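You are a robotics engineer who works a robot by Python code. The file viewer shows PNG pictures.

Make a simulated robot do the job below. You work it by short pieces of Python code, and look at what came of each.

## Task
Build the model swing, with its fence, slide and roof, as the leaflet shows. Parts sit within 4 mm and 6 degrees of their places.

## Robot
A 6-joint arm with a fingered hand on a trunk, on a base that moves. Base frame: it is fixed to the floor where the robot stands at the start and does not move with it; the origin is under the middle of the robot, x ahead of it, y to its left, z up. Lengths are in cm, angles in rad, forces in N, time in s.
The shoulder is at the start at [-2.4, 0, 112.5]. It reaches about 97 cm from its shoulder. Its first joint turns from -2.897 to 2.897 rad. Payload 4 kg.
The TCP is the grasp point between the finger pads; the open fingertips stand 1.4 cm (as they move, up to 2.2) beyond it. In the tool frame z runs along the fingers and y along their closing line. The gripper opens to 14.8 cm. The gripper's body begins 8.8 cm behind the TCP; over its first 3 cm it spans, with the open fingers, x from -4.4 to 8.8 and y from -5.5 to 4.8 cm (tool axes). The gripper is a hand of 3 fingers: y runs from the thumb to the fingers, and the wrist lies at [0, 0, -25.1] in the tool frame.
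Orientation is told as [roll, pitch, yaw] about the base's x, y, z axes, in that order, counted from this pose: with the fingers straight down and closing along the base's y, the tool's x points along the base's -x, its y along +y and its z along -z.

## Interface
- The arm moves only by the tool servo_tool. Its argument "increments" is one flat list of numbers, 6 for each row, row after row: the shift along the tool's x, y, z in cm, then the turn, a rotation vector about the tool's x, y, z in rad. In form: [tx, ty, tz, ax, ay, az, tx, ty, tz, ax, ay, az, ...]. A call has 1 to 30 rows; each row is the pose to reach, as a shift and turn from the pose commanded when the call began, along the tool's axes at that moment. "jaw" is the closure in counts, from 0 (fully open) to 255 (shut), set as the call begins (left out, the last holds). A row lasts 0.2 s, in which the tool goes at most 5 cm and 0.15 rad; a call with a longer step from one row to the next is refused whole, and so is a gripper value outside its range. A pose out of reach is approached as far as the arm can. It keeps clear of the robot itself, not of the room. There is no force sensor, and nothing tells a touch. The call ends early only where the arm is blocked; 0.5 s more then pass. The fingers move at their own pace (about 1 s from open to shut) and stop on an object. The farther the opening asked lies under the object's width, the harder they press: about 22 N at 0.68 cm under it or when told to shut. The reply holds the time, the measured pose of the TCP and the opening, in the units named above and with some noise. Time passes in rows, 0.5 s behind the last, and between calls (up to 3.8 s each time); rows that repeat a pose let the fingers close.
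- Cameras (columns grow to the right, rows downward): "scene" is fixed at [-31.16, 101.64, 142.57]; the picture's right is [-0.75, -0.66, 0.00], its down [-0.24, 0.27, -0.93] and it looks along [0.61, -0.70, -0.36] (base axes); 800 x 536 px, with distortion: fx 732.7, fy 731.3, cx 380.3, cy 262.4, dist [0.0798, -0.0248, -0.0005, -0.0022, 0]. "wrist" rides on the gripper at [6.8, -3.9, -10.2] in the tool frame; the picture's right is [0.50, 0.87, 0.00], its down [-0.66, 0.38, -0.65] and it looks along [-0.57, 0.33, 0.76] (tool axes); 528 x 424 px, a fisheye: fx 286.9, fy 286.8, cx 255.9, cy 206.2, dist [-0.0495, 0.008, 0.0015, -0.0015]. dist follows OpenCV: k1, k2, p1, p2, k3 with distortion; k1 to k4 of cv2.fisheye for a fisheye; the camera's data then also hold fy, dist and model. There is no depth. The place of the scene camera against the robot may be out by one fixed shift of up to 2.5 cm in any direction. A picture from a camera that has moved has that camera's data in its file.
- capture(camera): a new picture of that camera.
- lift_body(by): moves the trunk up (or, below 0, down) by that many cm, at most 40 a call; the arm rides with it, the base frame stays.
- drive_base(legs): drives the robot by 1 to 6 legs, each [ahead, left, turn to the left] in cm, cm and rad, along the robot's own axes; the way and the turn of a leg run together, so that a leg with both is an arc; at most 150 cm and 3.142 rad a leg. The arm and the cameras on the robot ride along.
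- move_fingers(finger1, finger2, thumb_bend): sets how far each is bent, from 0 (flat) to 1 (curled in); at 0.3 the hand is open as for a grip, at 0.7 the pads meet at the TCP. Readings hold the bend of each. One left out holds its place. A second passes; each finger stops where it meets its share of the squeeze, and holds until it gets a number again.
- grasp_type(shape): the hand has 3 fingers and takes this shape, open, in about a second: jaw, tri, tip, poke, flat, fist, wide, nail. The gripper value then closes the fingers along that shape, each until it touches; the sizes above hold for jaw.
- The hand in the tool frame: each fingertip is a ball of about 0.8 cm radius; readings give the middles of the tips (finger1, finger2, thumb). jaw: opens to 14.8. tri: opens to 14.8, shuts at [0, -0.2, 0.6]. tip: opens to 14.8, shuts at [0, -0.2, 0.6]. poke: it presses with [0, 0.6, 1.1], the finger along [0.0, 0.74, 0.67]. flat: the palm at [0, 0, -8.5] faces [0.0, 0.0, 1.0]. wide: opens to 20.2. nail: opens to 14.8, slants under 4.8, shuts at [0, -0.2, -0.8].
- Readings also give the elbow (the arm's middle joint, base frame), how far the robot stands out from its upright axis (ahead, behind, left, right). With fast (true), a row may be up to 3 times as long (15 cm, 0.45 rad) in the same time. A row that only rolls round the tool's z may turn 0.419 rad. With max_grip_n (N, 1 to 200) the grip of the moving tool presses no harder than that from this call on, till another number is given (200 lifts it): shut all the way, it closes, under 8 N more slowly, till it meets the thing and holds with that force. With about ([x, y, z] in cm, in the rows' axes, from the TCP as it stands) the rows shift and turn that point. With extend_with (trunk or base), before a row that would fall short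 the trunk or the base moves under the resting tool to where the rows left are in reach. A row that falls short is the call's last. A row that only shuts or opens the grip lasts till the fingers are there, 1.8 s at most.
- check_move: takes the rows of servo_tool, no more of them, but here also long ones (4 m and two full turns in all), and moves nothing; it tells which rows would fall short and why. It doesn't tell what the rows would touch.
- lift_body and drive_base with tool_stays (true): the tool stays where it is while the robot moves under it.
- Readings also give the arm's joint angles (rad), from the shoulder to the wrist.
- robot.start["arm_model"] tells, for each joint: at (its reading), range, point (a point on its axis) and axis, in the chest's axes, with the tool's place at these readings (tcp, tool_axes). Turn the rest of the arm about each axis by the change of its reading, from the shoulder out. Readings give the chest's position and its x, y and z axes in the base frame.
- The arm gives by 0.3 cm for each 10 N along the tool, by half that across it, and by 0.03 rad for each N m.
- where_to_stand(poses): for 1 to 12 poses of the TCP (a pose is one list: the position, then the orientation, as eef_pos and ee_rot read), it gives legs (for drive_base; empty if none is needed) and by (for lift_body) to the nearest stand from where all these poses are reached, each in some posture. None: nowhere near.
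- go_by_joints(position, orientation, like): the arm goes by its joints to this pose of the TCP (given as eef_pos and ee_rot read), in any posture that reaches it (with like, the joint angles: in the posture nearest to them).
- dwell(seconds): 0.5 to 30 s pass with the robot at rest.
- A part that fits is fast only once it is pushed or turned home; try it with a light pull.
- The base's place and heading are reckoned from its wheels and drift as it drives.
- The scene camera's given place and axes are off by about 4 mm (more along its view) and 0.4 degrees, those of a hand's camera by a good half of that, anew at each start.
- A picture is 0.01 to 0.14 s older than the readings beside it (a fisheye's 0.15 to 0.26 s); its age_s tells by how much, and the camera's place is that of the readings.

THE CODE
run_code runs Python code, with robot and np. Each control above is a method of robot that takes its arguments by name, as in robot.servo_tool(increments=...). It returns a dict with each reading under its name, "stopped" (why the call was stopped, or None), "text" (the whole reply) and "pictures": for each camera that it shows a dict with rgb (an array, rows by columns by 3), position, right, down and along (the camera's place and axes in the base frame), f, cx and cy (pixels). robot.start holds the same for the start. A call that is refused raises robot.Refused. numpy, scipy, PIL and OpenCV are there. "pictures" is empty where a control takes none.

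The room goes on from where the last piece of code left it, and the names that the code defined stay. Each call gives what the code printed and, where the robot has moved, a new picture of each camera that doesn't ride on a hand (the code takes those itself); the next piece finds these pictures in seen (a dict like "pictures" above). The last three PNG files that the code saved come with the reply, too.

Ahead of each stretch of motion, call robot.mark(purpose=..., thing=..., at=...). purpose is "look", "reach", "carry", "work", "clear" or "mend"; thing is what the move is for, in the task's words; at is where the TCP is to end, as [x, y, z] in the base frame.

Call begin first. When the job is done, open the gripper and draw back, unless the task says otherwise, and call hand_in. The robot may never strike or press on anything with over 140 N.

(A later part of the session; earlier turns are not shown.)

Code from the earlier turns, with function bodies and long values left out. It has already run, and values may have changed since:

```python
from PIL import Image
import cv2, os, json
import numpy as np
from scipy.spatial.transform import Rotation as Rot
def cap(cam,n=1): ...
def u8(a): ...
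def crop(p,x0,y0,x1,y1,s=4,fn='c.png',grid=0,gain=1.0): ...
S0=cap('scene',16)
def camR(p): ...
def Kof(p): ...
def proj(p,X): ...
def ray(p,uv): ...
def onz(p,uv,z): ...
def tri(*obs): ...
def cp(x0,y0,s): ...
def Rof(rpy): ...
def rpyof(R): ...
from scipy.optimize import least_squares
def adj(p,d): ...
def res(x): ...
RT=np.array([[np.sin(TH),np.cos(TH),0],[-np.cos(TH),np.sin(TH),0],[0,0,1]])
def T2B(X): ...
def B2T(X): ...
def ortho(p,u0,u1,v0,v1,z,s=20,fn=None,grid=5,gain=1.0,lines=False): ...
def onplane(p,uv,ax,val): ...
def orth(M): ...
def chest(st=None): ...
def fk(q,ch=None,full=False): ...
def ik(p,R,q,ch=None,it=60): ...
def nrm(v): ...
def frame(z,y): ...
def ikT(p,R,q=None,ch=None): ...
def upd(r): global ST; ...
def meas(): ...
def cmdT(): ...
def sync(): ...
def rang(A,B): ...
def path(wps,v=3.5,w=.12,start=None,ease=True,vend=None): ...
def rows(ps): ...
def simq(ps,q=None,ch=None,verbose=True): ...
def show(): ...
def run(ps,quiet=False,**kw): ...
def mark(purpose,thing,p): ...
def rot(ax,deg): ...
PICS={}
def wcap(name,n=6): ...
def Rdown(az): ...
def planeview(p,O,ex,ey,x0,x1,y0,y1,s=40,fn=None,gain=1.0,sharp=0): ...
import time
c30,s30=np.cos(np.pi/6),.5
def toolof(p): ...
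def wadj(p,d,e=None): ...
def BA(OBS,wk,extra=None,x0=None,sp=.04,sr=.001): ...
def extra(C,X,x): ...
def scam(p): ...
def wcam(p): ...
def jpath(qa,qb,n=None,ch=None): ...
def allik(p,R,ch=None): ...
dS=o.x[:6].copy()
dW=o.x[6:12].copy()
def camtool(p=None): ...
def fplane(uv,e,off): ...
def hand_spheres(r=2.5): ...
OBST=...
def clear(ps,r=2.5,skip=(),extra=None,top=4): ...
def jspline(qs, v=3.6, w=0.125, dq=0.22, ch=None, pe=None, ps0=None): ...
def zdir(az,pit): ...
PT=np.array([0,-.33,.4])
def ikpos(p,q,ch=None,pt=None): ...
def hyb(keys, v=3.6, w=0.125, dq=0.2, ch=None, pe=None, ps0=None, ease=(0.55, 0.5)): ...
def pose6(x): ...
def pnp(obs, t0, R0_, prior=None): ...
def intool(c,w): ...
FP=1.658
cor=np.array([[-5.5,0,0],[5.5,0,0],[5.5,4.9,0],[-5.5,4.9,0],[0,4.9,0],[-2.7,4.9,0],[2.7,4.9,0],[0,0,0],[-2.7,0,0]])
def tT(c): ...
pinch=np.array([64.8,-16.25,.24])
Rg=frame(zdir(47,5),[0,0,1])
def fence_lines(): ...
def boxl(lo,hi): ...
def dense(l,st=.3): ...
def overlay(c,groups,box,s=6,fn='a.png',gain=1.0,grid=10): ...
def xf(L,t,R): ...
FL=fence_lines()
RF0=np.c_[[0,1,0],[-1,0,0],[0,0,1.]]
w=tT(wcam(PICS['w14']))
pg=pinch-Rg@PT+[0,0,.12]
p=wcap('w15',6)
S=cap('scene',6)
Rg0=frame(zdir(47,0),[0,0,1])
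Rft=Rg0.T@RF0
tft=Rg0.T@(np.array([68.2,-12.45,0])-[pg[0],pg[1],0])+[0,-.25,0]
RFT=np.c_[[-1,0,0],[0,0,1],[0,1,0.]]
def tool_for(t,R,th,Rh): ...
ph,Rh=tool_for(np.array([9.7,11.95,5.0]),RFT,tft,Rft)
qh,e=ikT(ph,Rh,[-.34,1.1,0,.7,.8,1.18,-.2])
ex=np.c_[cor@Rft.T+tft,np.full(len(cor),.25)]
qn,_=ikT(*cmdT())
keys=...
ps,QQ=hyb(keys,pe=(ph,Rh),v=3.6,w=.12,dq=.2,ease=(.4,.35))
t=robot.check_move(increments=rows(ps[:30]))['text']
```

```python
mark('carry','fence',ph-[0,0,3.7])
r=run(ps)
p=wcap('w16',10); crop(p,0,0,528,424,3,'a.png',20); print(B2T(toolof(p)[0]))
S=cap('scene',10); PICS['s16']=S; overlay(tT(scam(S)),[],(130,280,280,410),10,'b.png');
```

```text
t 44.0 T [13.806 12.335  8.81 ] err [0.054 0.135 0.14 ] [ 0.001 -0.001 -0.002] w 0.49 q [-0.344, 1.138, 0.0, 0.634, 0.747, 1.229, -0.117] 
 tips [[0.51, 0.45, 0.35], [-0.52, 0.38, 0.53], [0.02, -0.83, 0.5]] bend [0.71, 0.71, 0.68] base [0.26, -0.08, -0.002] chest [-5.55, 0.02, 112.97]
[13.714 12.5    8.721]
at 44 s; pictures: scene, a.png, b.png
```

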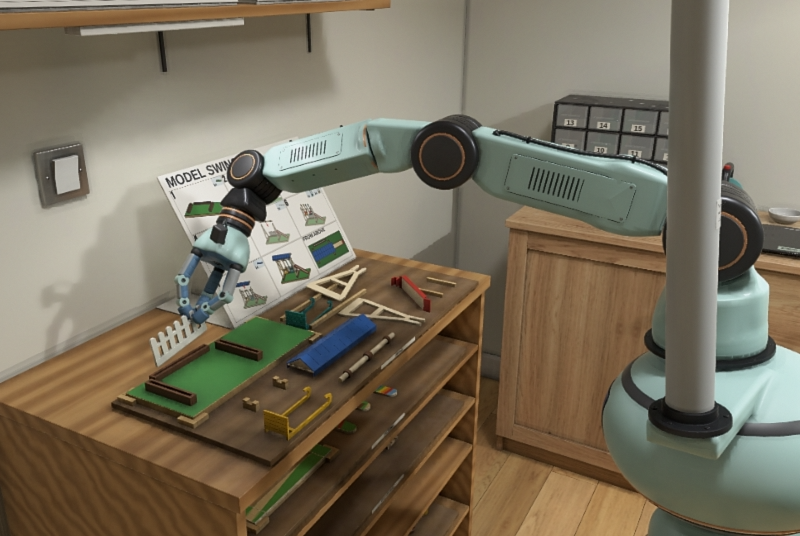

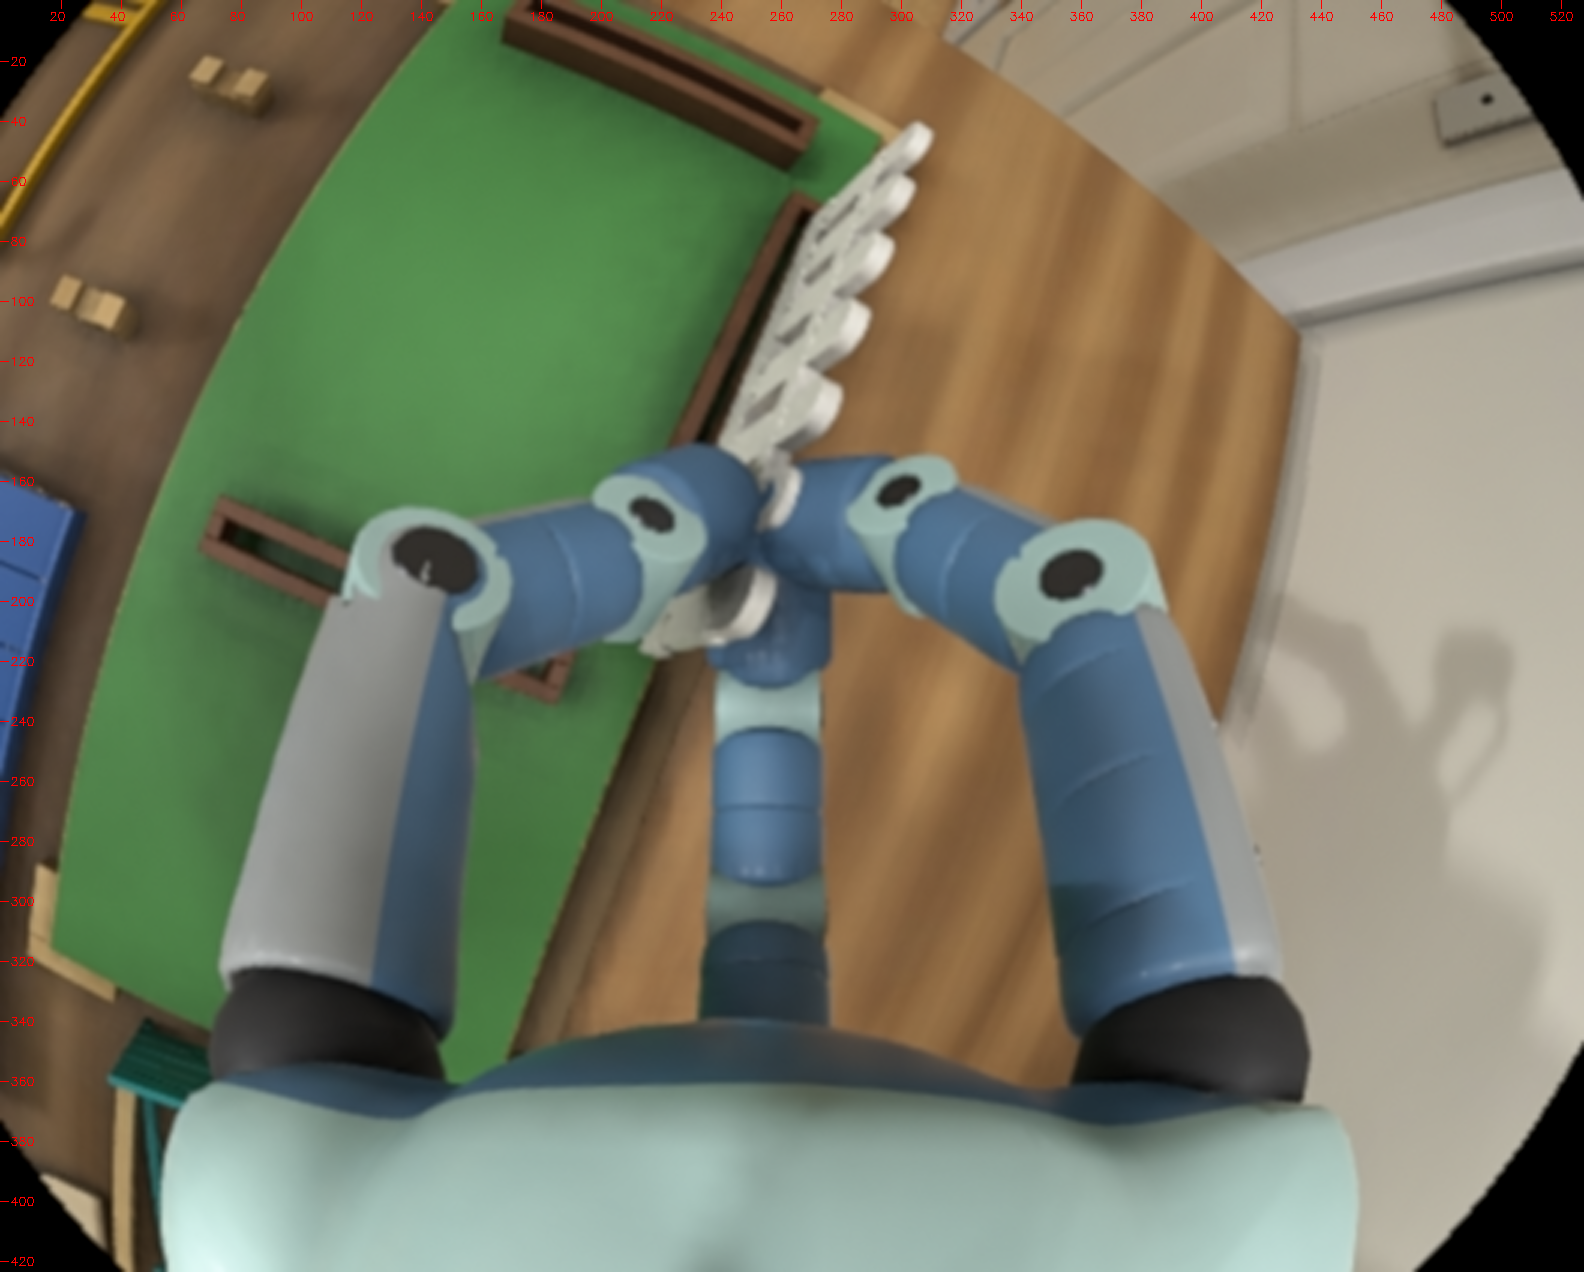

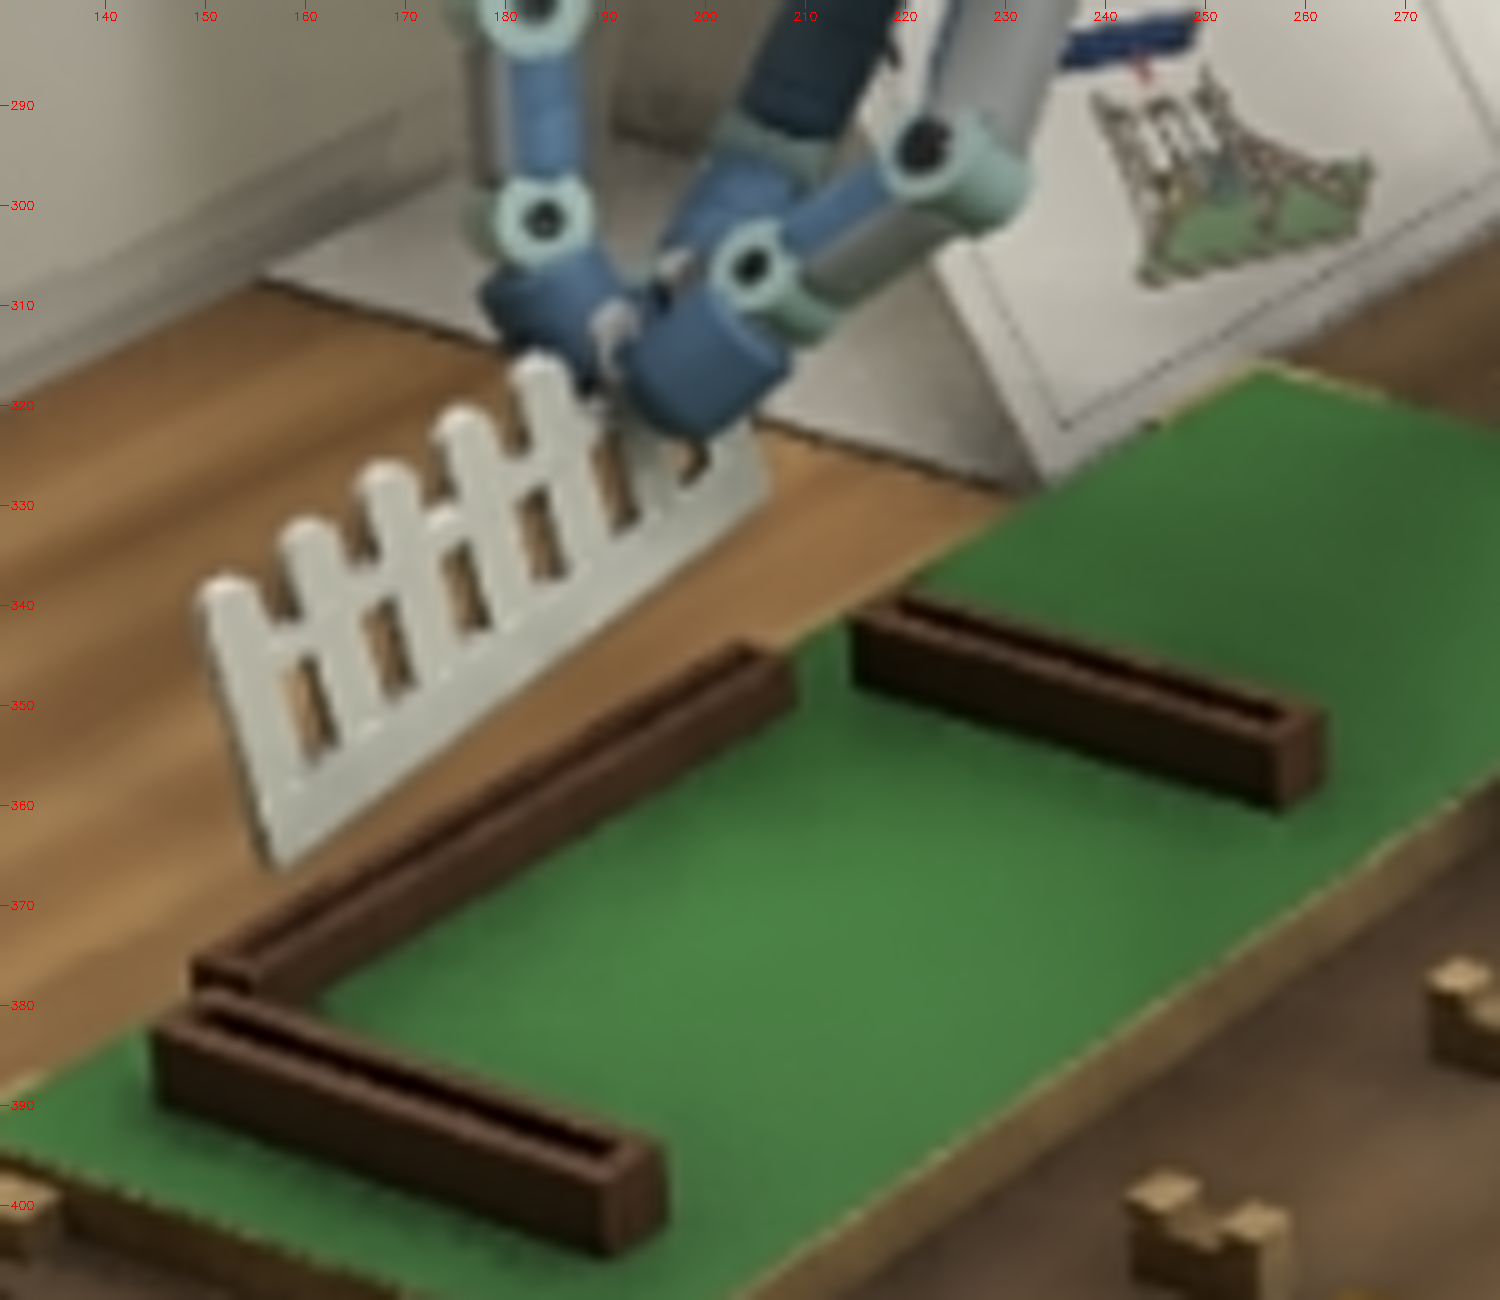

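```python
def prism(poly,z0,z1,mat,axes=(0,1,2)):
    poly=np.array(poly,float); n=len(poly)
    V=np.zeros((2*n,3)); V[:,axes[0]]=np.r_[poly[:,0],poly[:,0]]; V[:,axes[1]]=np.r_[poly[:,1],poly[:,1]]; V[:,axes[2]]=np.r_[[z0]*n,[z1]*n]
    E=[(i,(i+1)%n) for i in range(n)]+[(n+i,n+(i+1)%n) for i in range(n)]+[(i,n+i) for i in range(n)]
    F=[(0,1,2),(n,n+1,n+2)]+[(i,(i+1)%n,n+i) for i in range(n)]
    return dict(V=V,E=E,F=F,mat=mat)
def box(lo,hi,mat): return prism([[lo[0],lo[1]],[hi[0],lo[1]],[hi[0],hi[1]],[lo[0],hi[1]]],lo[2],hi[2],mat)
def place(pcs,t,R): return [dict(p,V=p['V']@R.T+t) for p in pcs]
def planes(p):
    V=p['V']; F=np.array(p['F']); n=np.cross(V[F[:,1]]-V[F[:,0]],V[F[:,2]]-V[F[:,0]]); n/=np.linalg.norm(n,axis=1)[:,None]+1e-12
    d=(n*V[F[:,0]]).sum(1); s=np.sign(d-n@V.mean(0)); return n*s[:,None],d*s
def cast(o,D,pcs,sph=None):
    N=len(D); T=np.full(N,np.inf); NN=np.zeros((N,3)); M=np.full(N,-1)
    for p in pcs:
        n,d=planes(p); den=D@n.T; num=d-n@o
        with np.errstate(all='ignore'): t=num/den
        tin=np.where(den<0,t,-np.inf); tout=np.where(den>=0,t,np.inf).min(1); k=tin.argmax(1); ti=tin[np.arange(N),k]
        h=(ti<=tout)&(ti>0)&(ti<T); T[h]=ti[h]; NN[h]=n[k[h]]; M[h]=p['mat']
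    if sph is not None:
        c=sph[:,:3]-o; b=D@c.T; q=b*b-((c*c).sum(1)-sph[:,3]**2); t=np.where((q>0)&(b>0),b-np.sqrt(np.maximum(q,0)),np.inf).min(1)
        h=t<T; T[h]=t[h]; M[h]=-9
    return T,NN,M
def fing_spheres(tipsT,rad=1.3):
    S=[]
    for e,tp in zip(([c30,.5],[-c30,.5],[0,-1]),tipsT):
        r=tp[0]*e[0]+tp[1]*e[1]; t=np.clip((r-1.7)/6.5,-.2,1.3)
        ch=np.array([[3.3,-9],[4.75+1.75*t,-3.9-.75*t],[3.05+4.55*t,-1.2-.45*t+(tp[2]-.6)*.6],[r,tp[2]]])
        for a,b in zip(ch,ch[1:]):
            for u in np.linspace(0,1,8):
                q=a+(b-a)*u; S.append([q[0]*e[0],q[0]*e[1],q[1],rad])
    return np.array(S)
def handT(tool,st,rad=1.3,body=False):
    S=fing_spheres(st['fingertips'],rad)
    if body: S=np.vstack([S,hand_spheres()[-7:]*[1,1,1,1.15],[[0,0,-11.2,5.6]]])
    S[:,:3]=S[:,:3]@tool[1].T+tool[0]; return S
def samples(c,pcs,sph=None,which=None,step=1.6,iso=1.6,occl=(),minang=25):
    o=c['position']; idx=[]; X=[]; Tn=[]
    for i,p in enumerate(pcs):
        if which is not None and p['mat'] not in which: continue
        for a,b in p['E']:
            A,B=p['V'][a],p['V'][b]
            if min((A-o)@c['along'],(B-o)@c['along'])<0 and max((A-o)@c['along'],(B-o)@c['along'])<0: continue
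            L=np.linalg.norm(np.diff(proj(c,np.linspace(A,B,6)),axis=0),axis=1).sum(); n=min(int(L/step+.5),300)
            for t in (np.arange(n)+.5)/max(n,1): idx.append((i,a,b,t)); X.append(A+(B-A)*t); Tn.append(B-A)
    if not idx: return None
    X=np.array(X); Tn=np.array(Tn); idx=np.array(idx); uv=proj(c,X); d=proj(c,X+1e-3*Tn)-uv; d/=np.linalg.norm(d,axis=1)[:,None]+1e-12; nn=np.c_[-d[:,1],d[:,0]]
    H,W=c['rgb'].shape[:2]; ok=(uv[:,0]>4)&(uv[:,0]<W-5)&(uv[:,1]>4)&(uv[:,1]<H-5)
    if c['model']=='fisheye': ok&=(np.hypot(uv[:,0]-c['cx'],uv[:,1]-c['cy'])<292)&(uv[:,1]<330)
    X,idx,uv,nn=X[ok],idx[ok],uv[ok],nn[ok]
    if len(X)==0: return None
    al=list(pcs)+list(occl); dist=np.linalg.norm(X-o,axis=1); T,_,_=cast(o,(X-o)/dist[:,None],al,sph); ok=T>dist-.03
    X,idx,uv,nn=X[ok],idx[ok],uv[ok],nn[ok]
    if len(X)==0: return None
    R_=[cast(o,ray(c,uv+k*nn),al,sph) for k in (-iso,-.25,.25,iso)]
    same=lambda a,b,ang=15:(a[2]==b[2])&(((a[1]*b[1]).sum(1)>np.cos(np.radians(ang)))|(a[2]<0))
    ok=~same(R_[1],R_[2],minang)&same(R_[0],R_[1],50)&same(R_[2],R_[3],50)
    for r_ in R_: ok&=r_[2]!=-9
    return dict(idx=idx[ok],uv=uv[ok],n=nn[ok],sil=(R_[1][2]!=R_[2][2])[ok])
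def search(c,s,w=2.0,thr=4):
    im=np.float32(c['rgb']); ks=np.arange(-w-1,w+1.01,.25); P=s['uv'][:,None]+ks[None,:,None]*s['n'][:,None]; tg=np.c_[s['n'][:,1],-s['n'][:,0]]
    prof=sum(cv2.remap(im,np.float32(P[...,0]+k*tg[:,None,0]),np.float32(P[...,1]+k*tg[:,None,1]),cv2.INTER_CUBIC) for k in (-.7,0,.7))/3
    g=np.linalg.norm(prof[:,4:]-prof[:,:-4],axis=2); kk=ks[2:-2]
    loc=np.zeros_like(g,bool); loc[:,1:-1]=(g[:,1:-1]>=g[:,2:])&(g[:,1:-1]>=g[:,:-2])
    sc_=np.where(loc,g*np.exp(-kk**2/(2*(w*.75)**2)),0); j=np.clip(sc_.argmax(1),2,len(kk)-3); i=np.arange(len(g))
    a,b,cc=g[i,j-2],g[i,j],g[i,j+2]; off=kk[j]+np.clip(.25*(a-cc)/(a-2*b+cc-1e-6),-.3,.3)
    ok=(sc_.max(1)>0)&(b>thr)
    return dict(idx=s['idx'][ok],n=s['n'][ok],tgt=(s['uv']+off[:,None]*s['n'])[ok],w=np.clip(b[ok]/18,.3,1)*np.where(s['sil'][ok],1,.7))
def spts(pcs,idx):
    off=np.r_[0,np.cumsum([len(p['V']) for p in pcs])]; V=np.vstack([p['V'] for p in pcs]); o=off[idx[:,0].astype(int)]
    A=V[o+idx[:,1].astype(int)]; B=V[o+idx[:,2].astype(int)]; return A+(B-A)*idx[:,3:4]
def efit(x0,build,prior,ws=(3,2,1.5,1.2),sig=.5,verbose=True):
    # build(x)-> list of views: dict(cam, pcs, sph, which, occl)
    x=np.array(x0,float)
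    for w in ws:
        Ms=[]
        for v in build(x):
            s=samples(v['cam'],v['pcs'],v.get('sph'),v.get('which'),occl=v.get('occl',()),iso=v.get('iso',1.6))
            if s is not None and 'keep' in v:
                k=v['keep'](s['uv']); s={a:b[k] for a,b in s.items()}
            Ms.append(search(v['cam'],s,w*v.get('ws',1)) if s is not None and len(s['uv']) else None)
        def parts(x): return [((proj(v['cam'],spts(v['pcs'],m['idx']))-m['tgt'])*m['n']).sum(1)*m['w']/sig*v.get('wt',1) if m is not None and len(m['w']) else np.zeros(0) for v,m in zip(build(x),Ms)]
        def res(x):
            r=np.concatenate(parts(x)); r=r/(1+r*r)**.25*.6
            return np.r_[r,prior(x)]
        o=least_squares(res,x,x_scale='jac',max_nfev=12,diff_step=None); x=o.x
    if verbose: print('n,rms px',[(len(r),round(float(np.sqrt(np.mean(r**2))*sig),2) if len(r) else 0) for r in parts(x)])
    try: sd=np.sqrt(np.diag(np.linalg.inv(o.jac.T@o.jac)))
    except: sd=None
    return x,sd
def drawv(v,box_,s=6,gain=1.0,col=(255,0,0),iso=.3):
    c=v['cam']; x0,y0,x1,y1=box_; a=crop(c,x0,y0,x1,y1,s,None,10,gain)
    S_=samples(c,v['pcs'],v.get('sph'),None,step=4/s,iso=iso,occl=v.get('occl',()))
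    if S_ is not None:
        for u in (S_['uv']-[x0,y0]+.5)*s:
            if 0<=u[0]<a.shape[1]-1 and 0<=u[1]<a.shape[0]-1: a[int(u[1]):int(u[1])+2,int(u[0]):int(u[0])+2]=col
    return a
def save(a,fn): Image.fromarray(a).save(fn)
def slotbox(cu,cv_,hu,hv,iu,iv,z0,z1,mat):
    return [box([cu-hu,cv_-hv,z0],[cu-iu,cv_+hv,z1],mat),box([cu+iu,cv_-hv,z0],[cu+hu,cv_+hv,z1],mat),box([cu-iu,cv_-hv,z0],[cu+iu,cv_-iv,z1],mat),box([cu-iu,cv_+iv,z0],[cu+iu,cv_+hv,z1],mat)]
BN=['U0','U1','V0','V1','zp','zs','uA','uB','vA','hu','hv','iu','iv','uF','vF','fhu','fhv','fiu','fiv']
BP=np.array([-.27,29.53,.35,13.1,1.22,2.6,2.15,17.15,6.73,.68,4.45,.35,4.1,9.65,12.0,5.95,.58,5.6,.25])
def basemodel(b):
    U0,U1,V0,V1,zp,zs,uA,uB,vA,hu,hv,iu,iv,uF,vF,fhu,fhv,fiu,fiv=b
    return [box([U0,V0,zp-.02],[U1,V1,zp],1)]+slotbox(uA,vA,hu,hv,iu,iv,zp,zs,2)+slotbox(uB,vA,hu,hv,iu,iv,zp,zs,2)+slotbox(uF,vF,fhu,fhv,fiu,fiv,zp,zs,2)
def fencemodel(th=.4,mat=3):
    h=th/2; P=[box([-5.5,0,-h],[5.5,1.38,h],mat),box([-5.5,3.1,-h],[5.5,3.65,h],mat)]
    for i in range(7):
        c=(i-3)*FP; P.append(prism([[c-.52,1.0],[c+.52,1.0]]+[[c+.52*np.cos(a),4.48+.52*np.sin(a)] for a in np.linspace(0,np.pi,7)],-h*.95,h*.95,mat))
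    return P
def wT(p,d=None,e=None):
    q=wadj(p,dW if d is None else d,e); a,R=q['tool']; q=tT(q); q['tool']=(B2T(a),RT.T@R); return q
def sT(p,d=None): return tT(adj(p,dS if d is None else d))
w=wT(PICS['w16']); FM=fencemodel()
tF,RF=w['tool'][0]+w['tool'][1]@tft,w['tool'][1]@Rft
v=dict(cam=w,pcs=basemodel(BP),sph=handT(w['tool'],PICS['w16']['st']))
save(drawv(v,(0,0,330,340),5),'a.png')
save(drawv(dict(cam=sT(S0),pcs=basemodel(BP)),(115,305,325,425),8,1.3),'b.png')
```

```text
at 44 s; pictures: a.png, b.png
```

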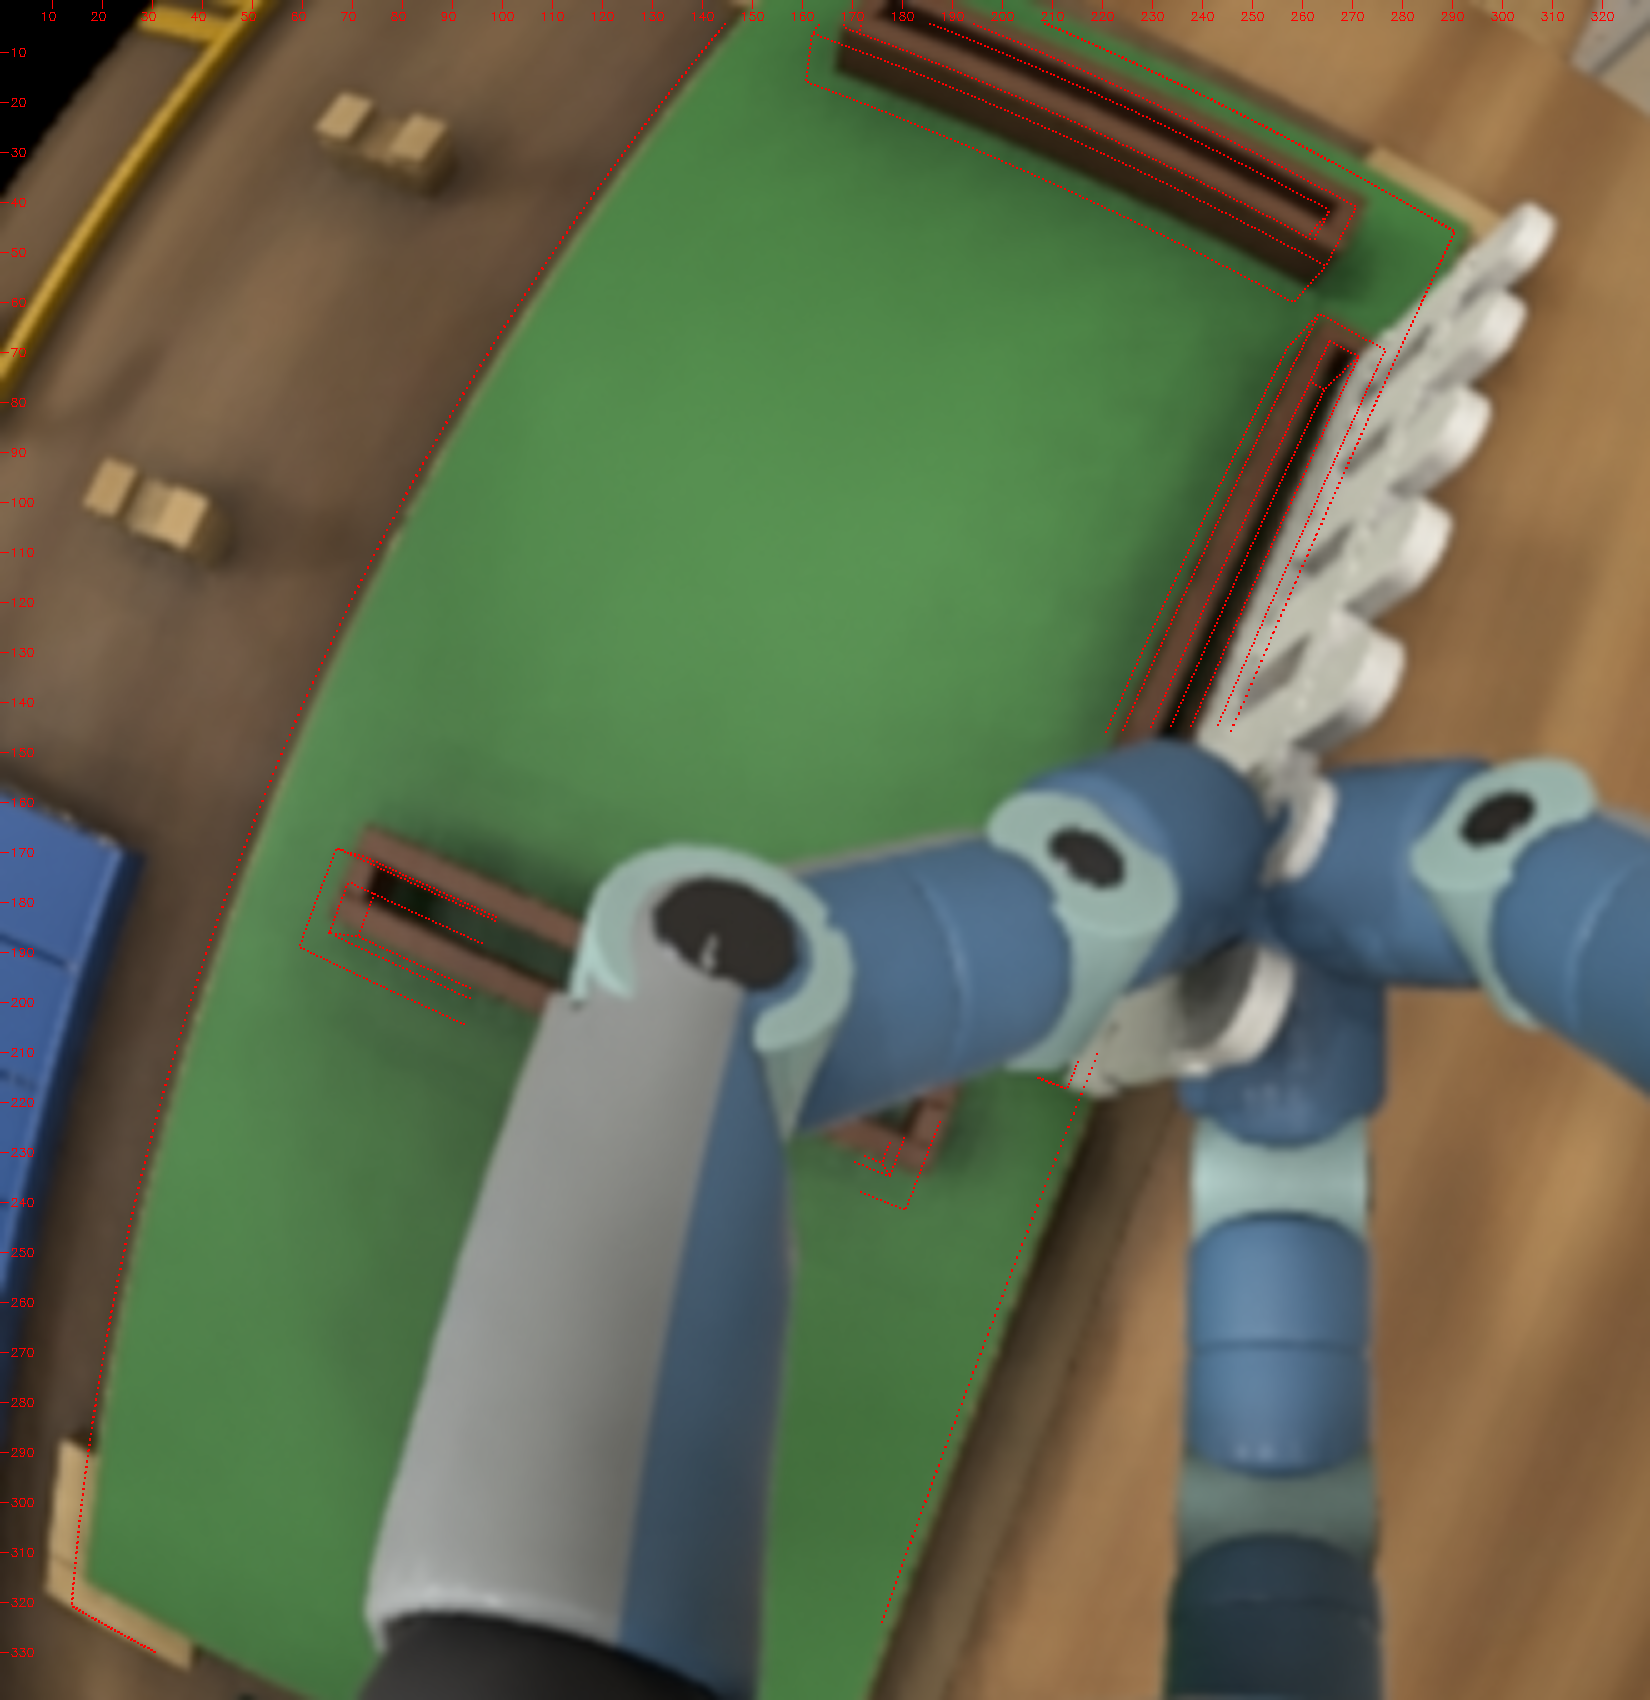

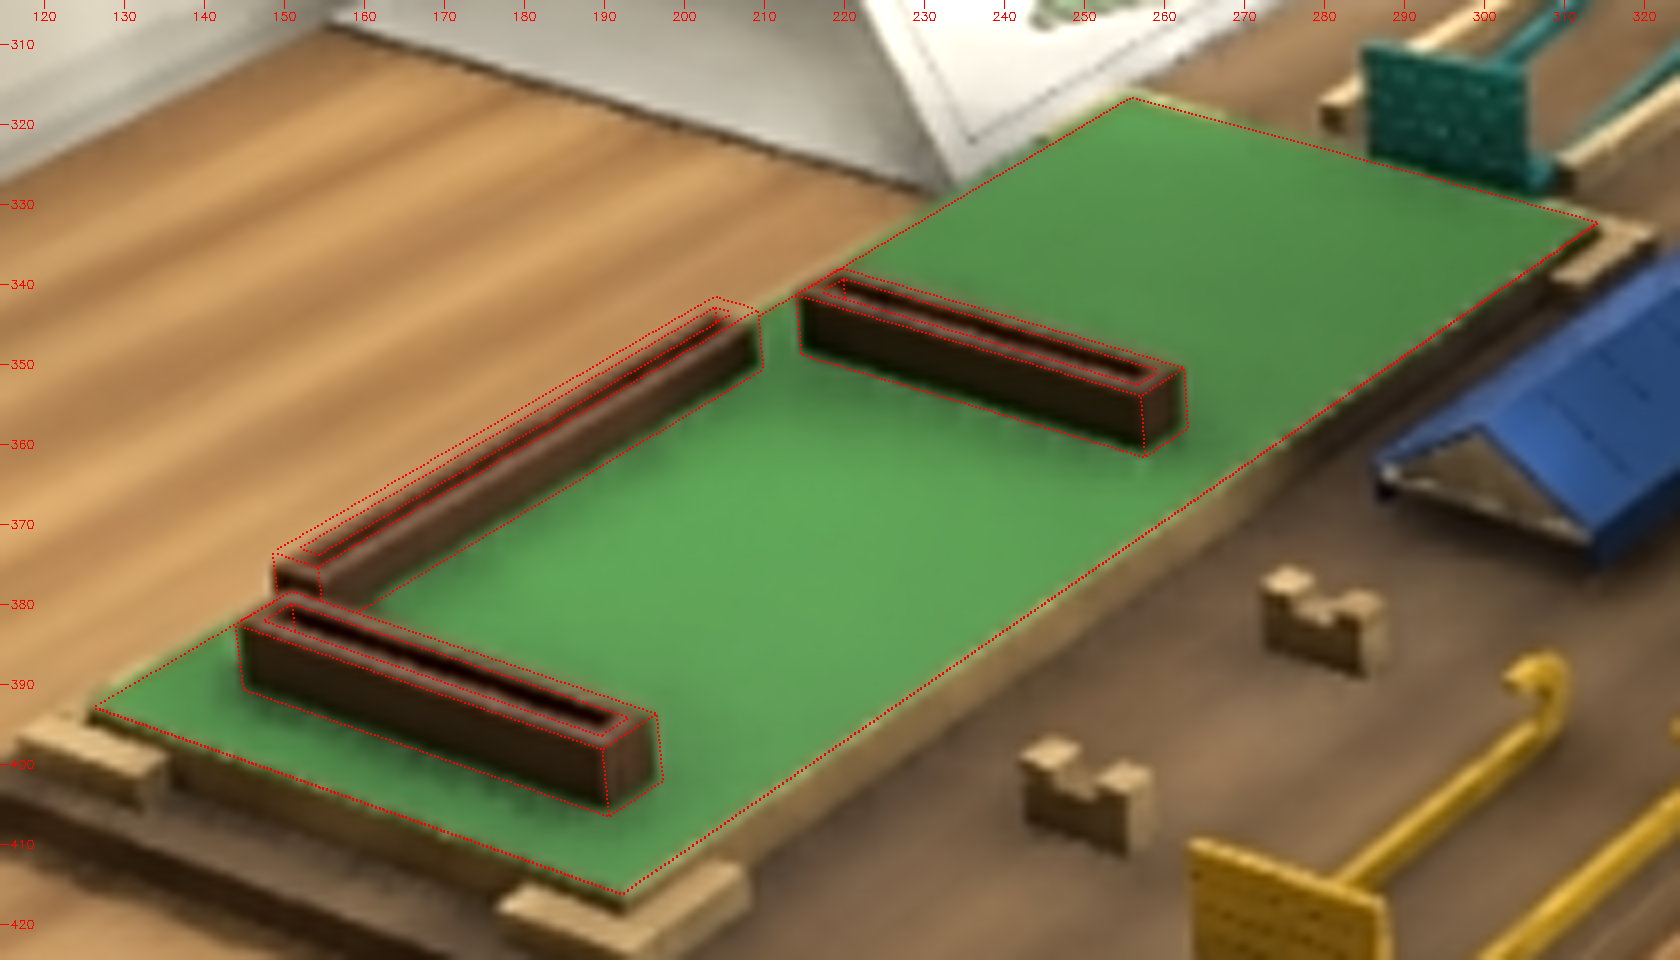

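```python
BN=BN[:19]+['zf']; BP=np.r_[BP[:19],2.25]
def basemodel(b):
    U0,U1,V0,V1,zp,zs,uA,uB,vA,hu,hv,iu,iv,uF,vF,fhu,fhv,fiu,fiv,zf=b
    return [box([U0,V0,zp-.02],[U1,V1,zp],1)]+slotbox(uA,vA,hu,hv,iu,iv,zp,zs,2)+slotbox(uB,vA,hu,hv,iu,iv,zp,zs,2)+slotbox(uF,vF,fhu,fhv,fiu,fiv,zp,zf,2)
def camfix(p,P,uv,sp=.25,sr=.004):
    f=lambda e:np.r_[(proj(wT(p,None,e),np.array(P,float))-uv).ravel()/.6,e[:3]/sp,e[3:]/sr]
    o=least_squares(f,np.zeros(6),loss='soft_l1'); return o.x,o.fun[:-6].reshape(-1,2)*.6
c5=cp(0,0,5)
P=[[16.47,2.28,2.6],[17.83,2.28,2.6],[17.83,11.18,2.6],[-.27,13.1,1.22],[29.53,.35,1.22],[1.47,11.18,2.6],[2.83,2.28,1.22],[2.83,11.18,1.22]]
uv=np.array([c5(*u) for u in [(366,825),(331,922),(929,1172),(1472,232),(84,1574),(1364,201),(835,68),(1313,283)]])
e16,rr=camfix(PICS['w16'],P,uv); print(e16,rr)
# rough fence pose in the tool
s16=cp(130,280,10); w=wT(PICS['w16'],None,e16)
obs=[(w,[[(i-3)*FP,5.0,0] for i in (6,5,4,3,2)]+[[5.5,0,-.2]],[c5(*u) for u in [(1538,226),(1510,310),(1472,410),(1432,530),(1385,680),(1372,345)]],1.5),
(sT(PICS['s16']),[[5.5,0,-.2],[-5.5,0,-.2]]+[[(i-3)*FP,5.0,0] for i in (6,5,4,3,2,1)],[s16(*u) for u in [(280,868),(772,492),(224,580),(306,519),(383,464),(461,408),(538,355),(612,305)]],.7)]
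tF,RF,oo=pnp(obs,tF,RF); print(tF,RF,oo.cost)
def mv(t,R,d): return t+d[:3],Rot.from_rotvec(d[3:6]).as_matrix()@R
wk=['w0','w1','w16']
def build(x):
    b=x[:20]; B=basemodel(b); V=[]
    B=place(B,np.zeros(3),rot([0,0,1],np.degrees(x[20])))
    ds=x[21:27]; F=place(fencemodel(x[51]),*mv(tF,RF,x[45:51]))
    for i,k in enumerate(wk):
        w=wT(PICS[k],None,x[27+6*i:33+6*i]); V.append(dict(cam=w,pcs=B+(F if k=='w16' else []),sph=handT(w['tool'],PICS[k]['st']),iso=1.3))
    V.append(dict(cam=sT(S0,ds),pcs=B,iso=1.1,keep=lambda uv:~((uv[:,0]>280)&(uv[:,1]<331))))
    V.append(dict(cam=sT(PICS['s16'],ds),pcs=F,sph=V[2]['sph'],iso=1.1))
    return V
x0=np.r_[BP,0,dS,np.zeros(12),e16,np.zeros(6),.4]
def prior(x): return np.r_[(x[:20]-BP)/.3,x[20]/.01,(x[21:24]-dS[:3])/.25,(x[24:27]-dS[3:])/.002,(x[27:45].reshape(3,6)/[.12,.12,.12,.003,.003,.003]).ravel(),x[45:48]/1,x[48:51]/.1,(x[51]-.4)/.05]
t0=time.time(); xb,sd=efit(x0,build,prior,ws=(2.5,1.5,1.2)); print(time.time()-t0)
print({n:round(float(v),3) for n,v in zip(BN,xb)},xb[20]); print(xb[21:27],xb[27:45].reshape(3,6),xb[45:]); print(sd)
V=build(xb); save(drawv(V[2],(150,0,330,240),7),'a.png'); save(np.vstack([drawv(V[3],(135,330,275,415),11,1.3),drawv(V[4],(135,305,275,375),11)]),'b.png'); save(drawv(V[1],(215,165,405,285),8,1.3),'c.png')
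```

```text
[-0.101 -0.476  0.237 -0.003 -0.001  0.004] [[ 0.208 -1.418]
 [-0.468 -1.253]
 [-0.004  1.161]
 [-0.432 -1.392]
 [ 0.454  0.557]
 [ 2.044 -0.182]
 [-0.352  0.773]
 [-0.183  2.003]]
[10.522 12.301  4.012] [[-0.99  -0.141 -0.004]
 [-0.002 -0.013  1.   ]
 [-0.141  0.99   0.013]] 6.382783562950843
n,rms px [(611, 0.5), (1286, 0.42), (1798, 0.29), (858, 0.43), (281, 0.66)]
11.362222909927368
{'U0': -0.524, 'U1': 29.52, 'V0': 0.129, 'V1': 13.196, 'zp': 1.12, 'zs': 2.505, 'uA': 1.927, 'uB': 17.026, 'vA': 6.686, 'hu': 0.643, 'hv': 4.423, 'iu': 0.252, 'iv': 4.054, 'uF': 9.49, 'vF': 11.993, 'fhu': 5.952, 'fhv': 0.606, 'fiu': 5.6, 'fiv': 0.214, 'zf': 2.087} 0.003177879230489268
[-0.061 -0.305  1.634 -0.003  0.002  0.001] [[ 0.037  0.02  -0.019  0.002  0.005 -0.002]
 [ 0.06   0.065 -0.132  0.002  0.011  0.004]
 [-0.092 -0.259  0.212 -0.004  0.004  0.005]] [-0.237 -0.169 -0.063 -0.042 -0.003 -0.004  0.366]
[0.071 0.07  0.069 0.078 0.079 0.079 0.069 0.065 0.073 0.006 0.013 0.007 0.032 0.07  0.076 0.028 0.01  0.054 0.008 0.08  0.001 0.17  0.163 0.164
 0.001 0.001 0.001 0.086 0.09  0.091 0.002 0.002 0.002 0.067 0.068 0.071 0.001 0.002 0.002 0.072 0.067 0.07  0.001 0.002 0.001 0.071 0.074 0.077
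 0.003 0.004 0.002 0.01 ]
at 44 s; pictures: a.png, b.png, c.png
```

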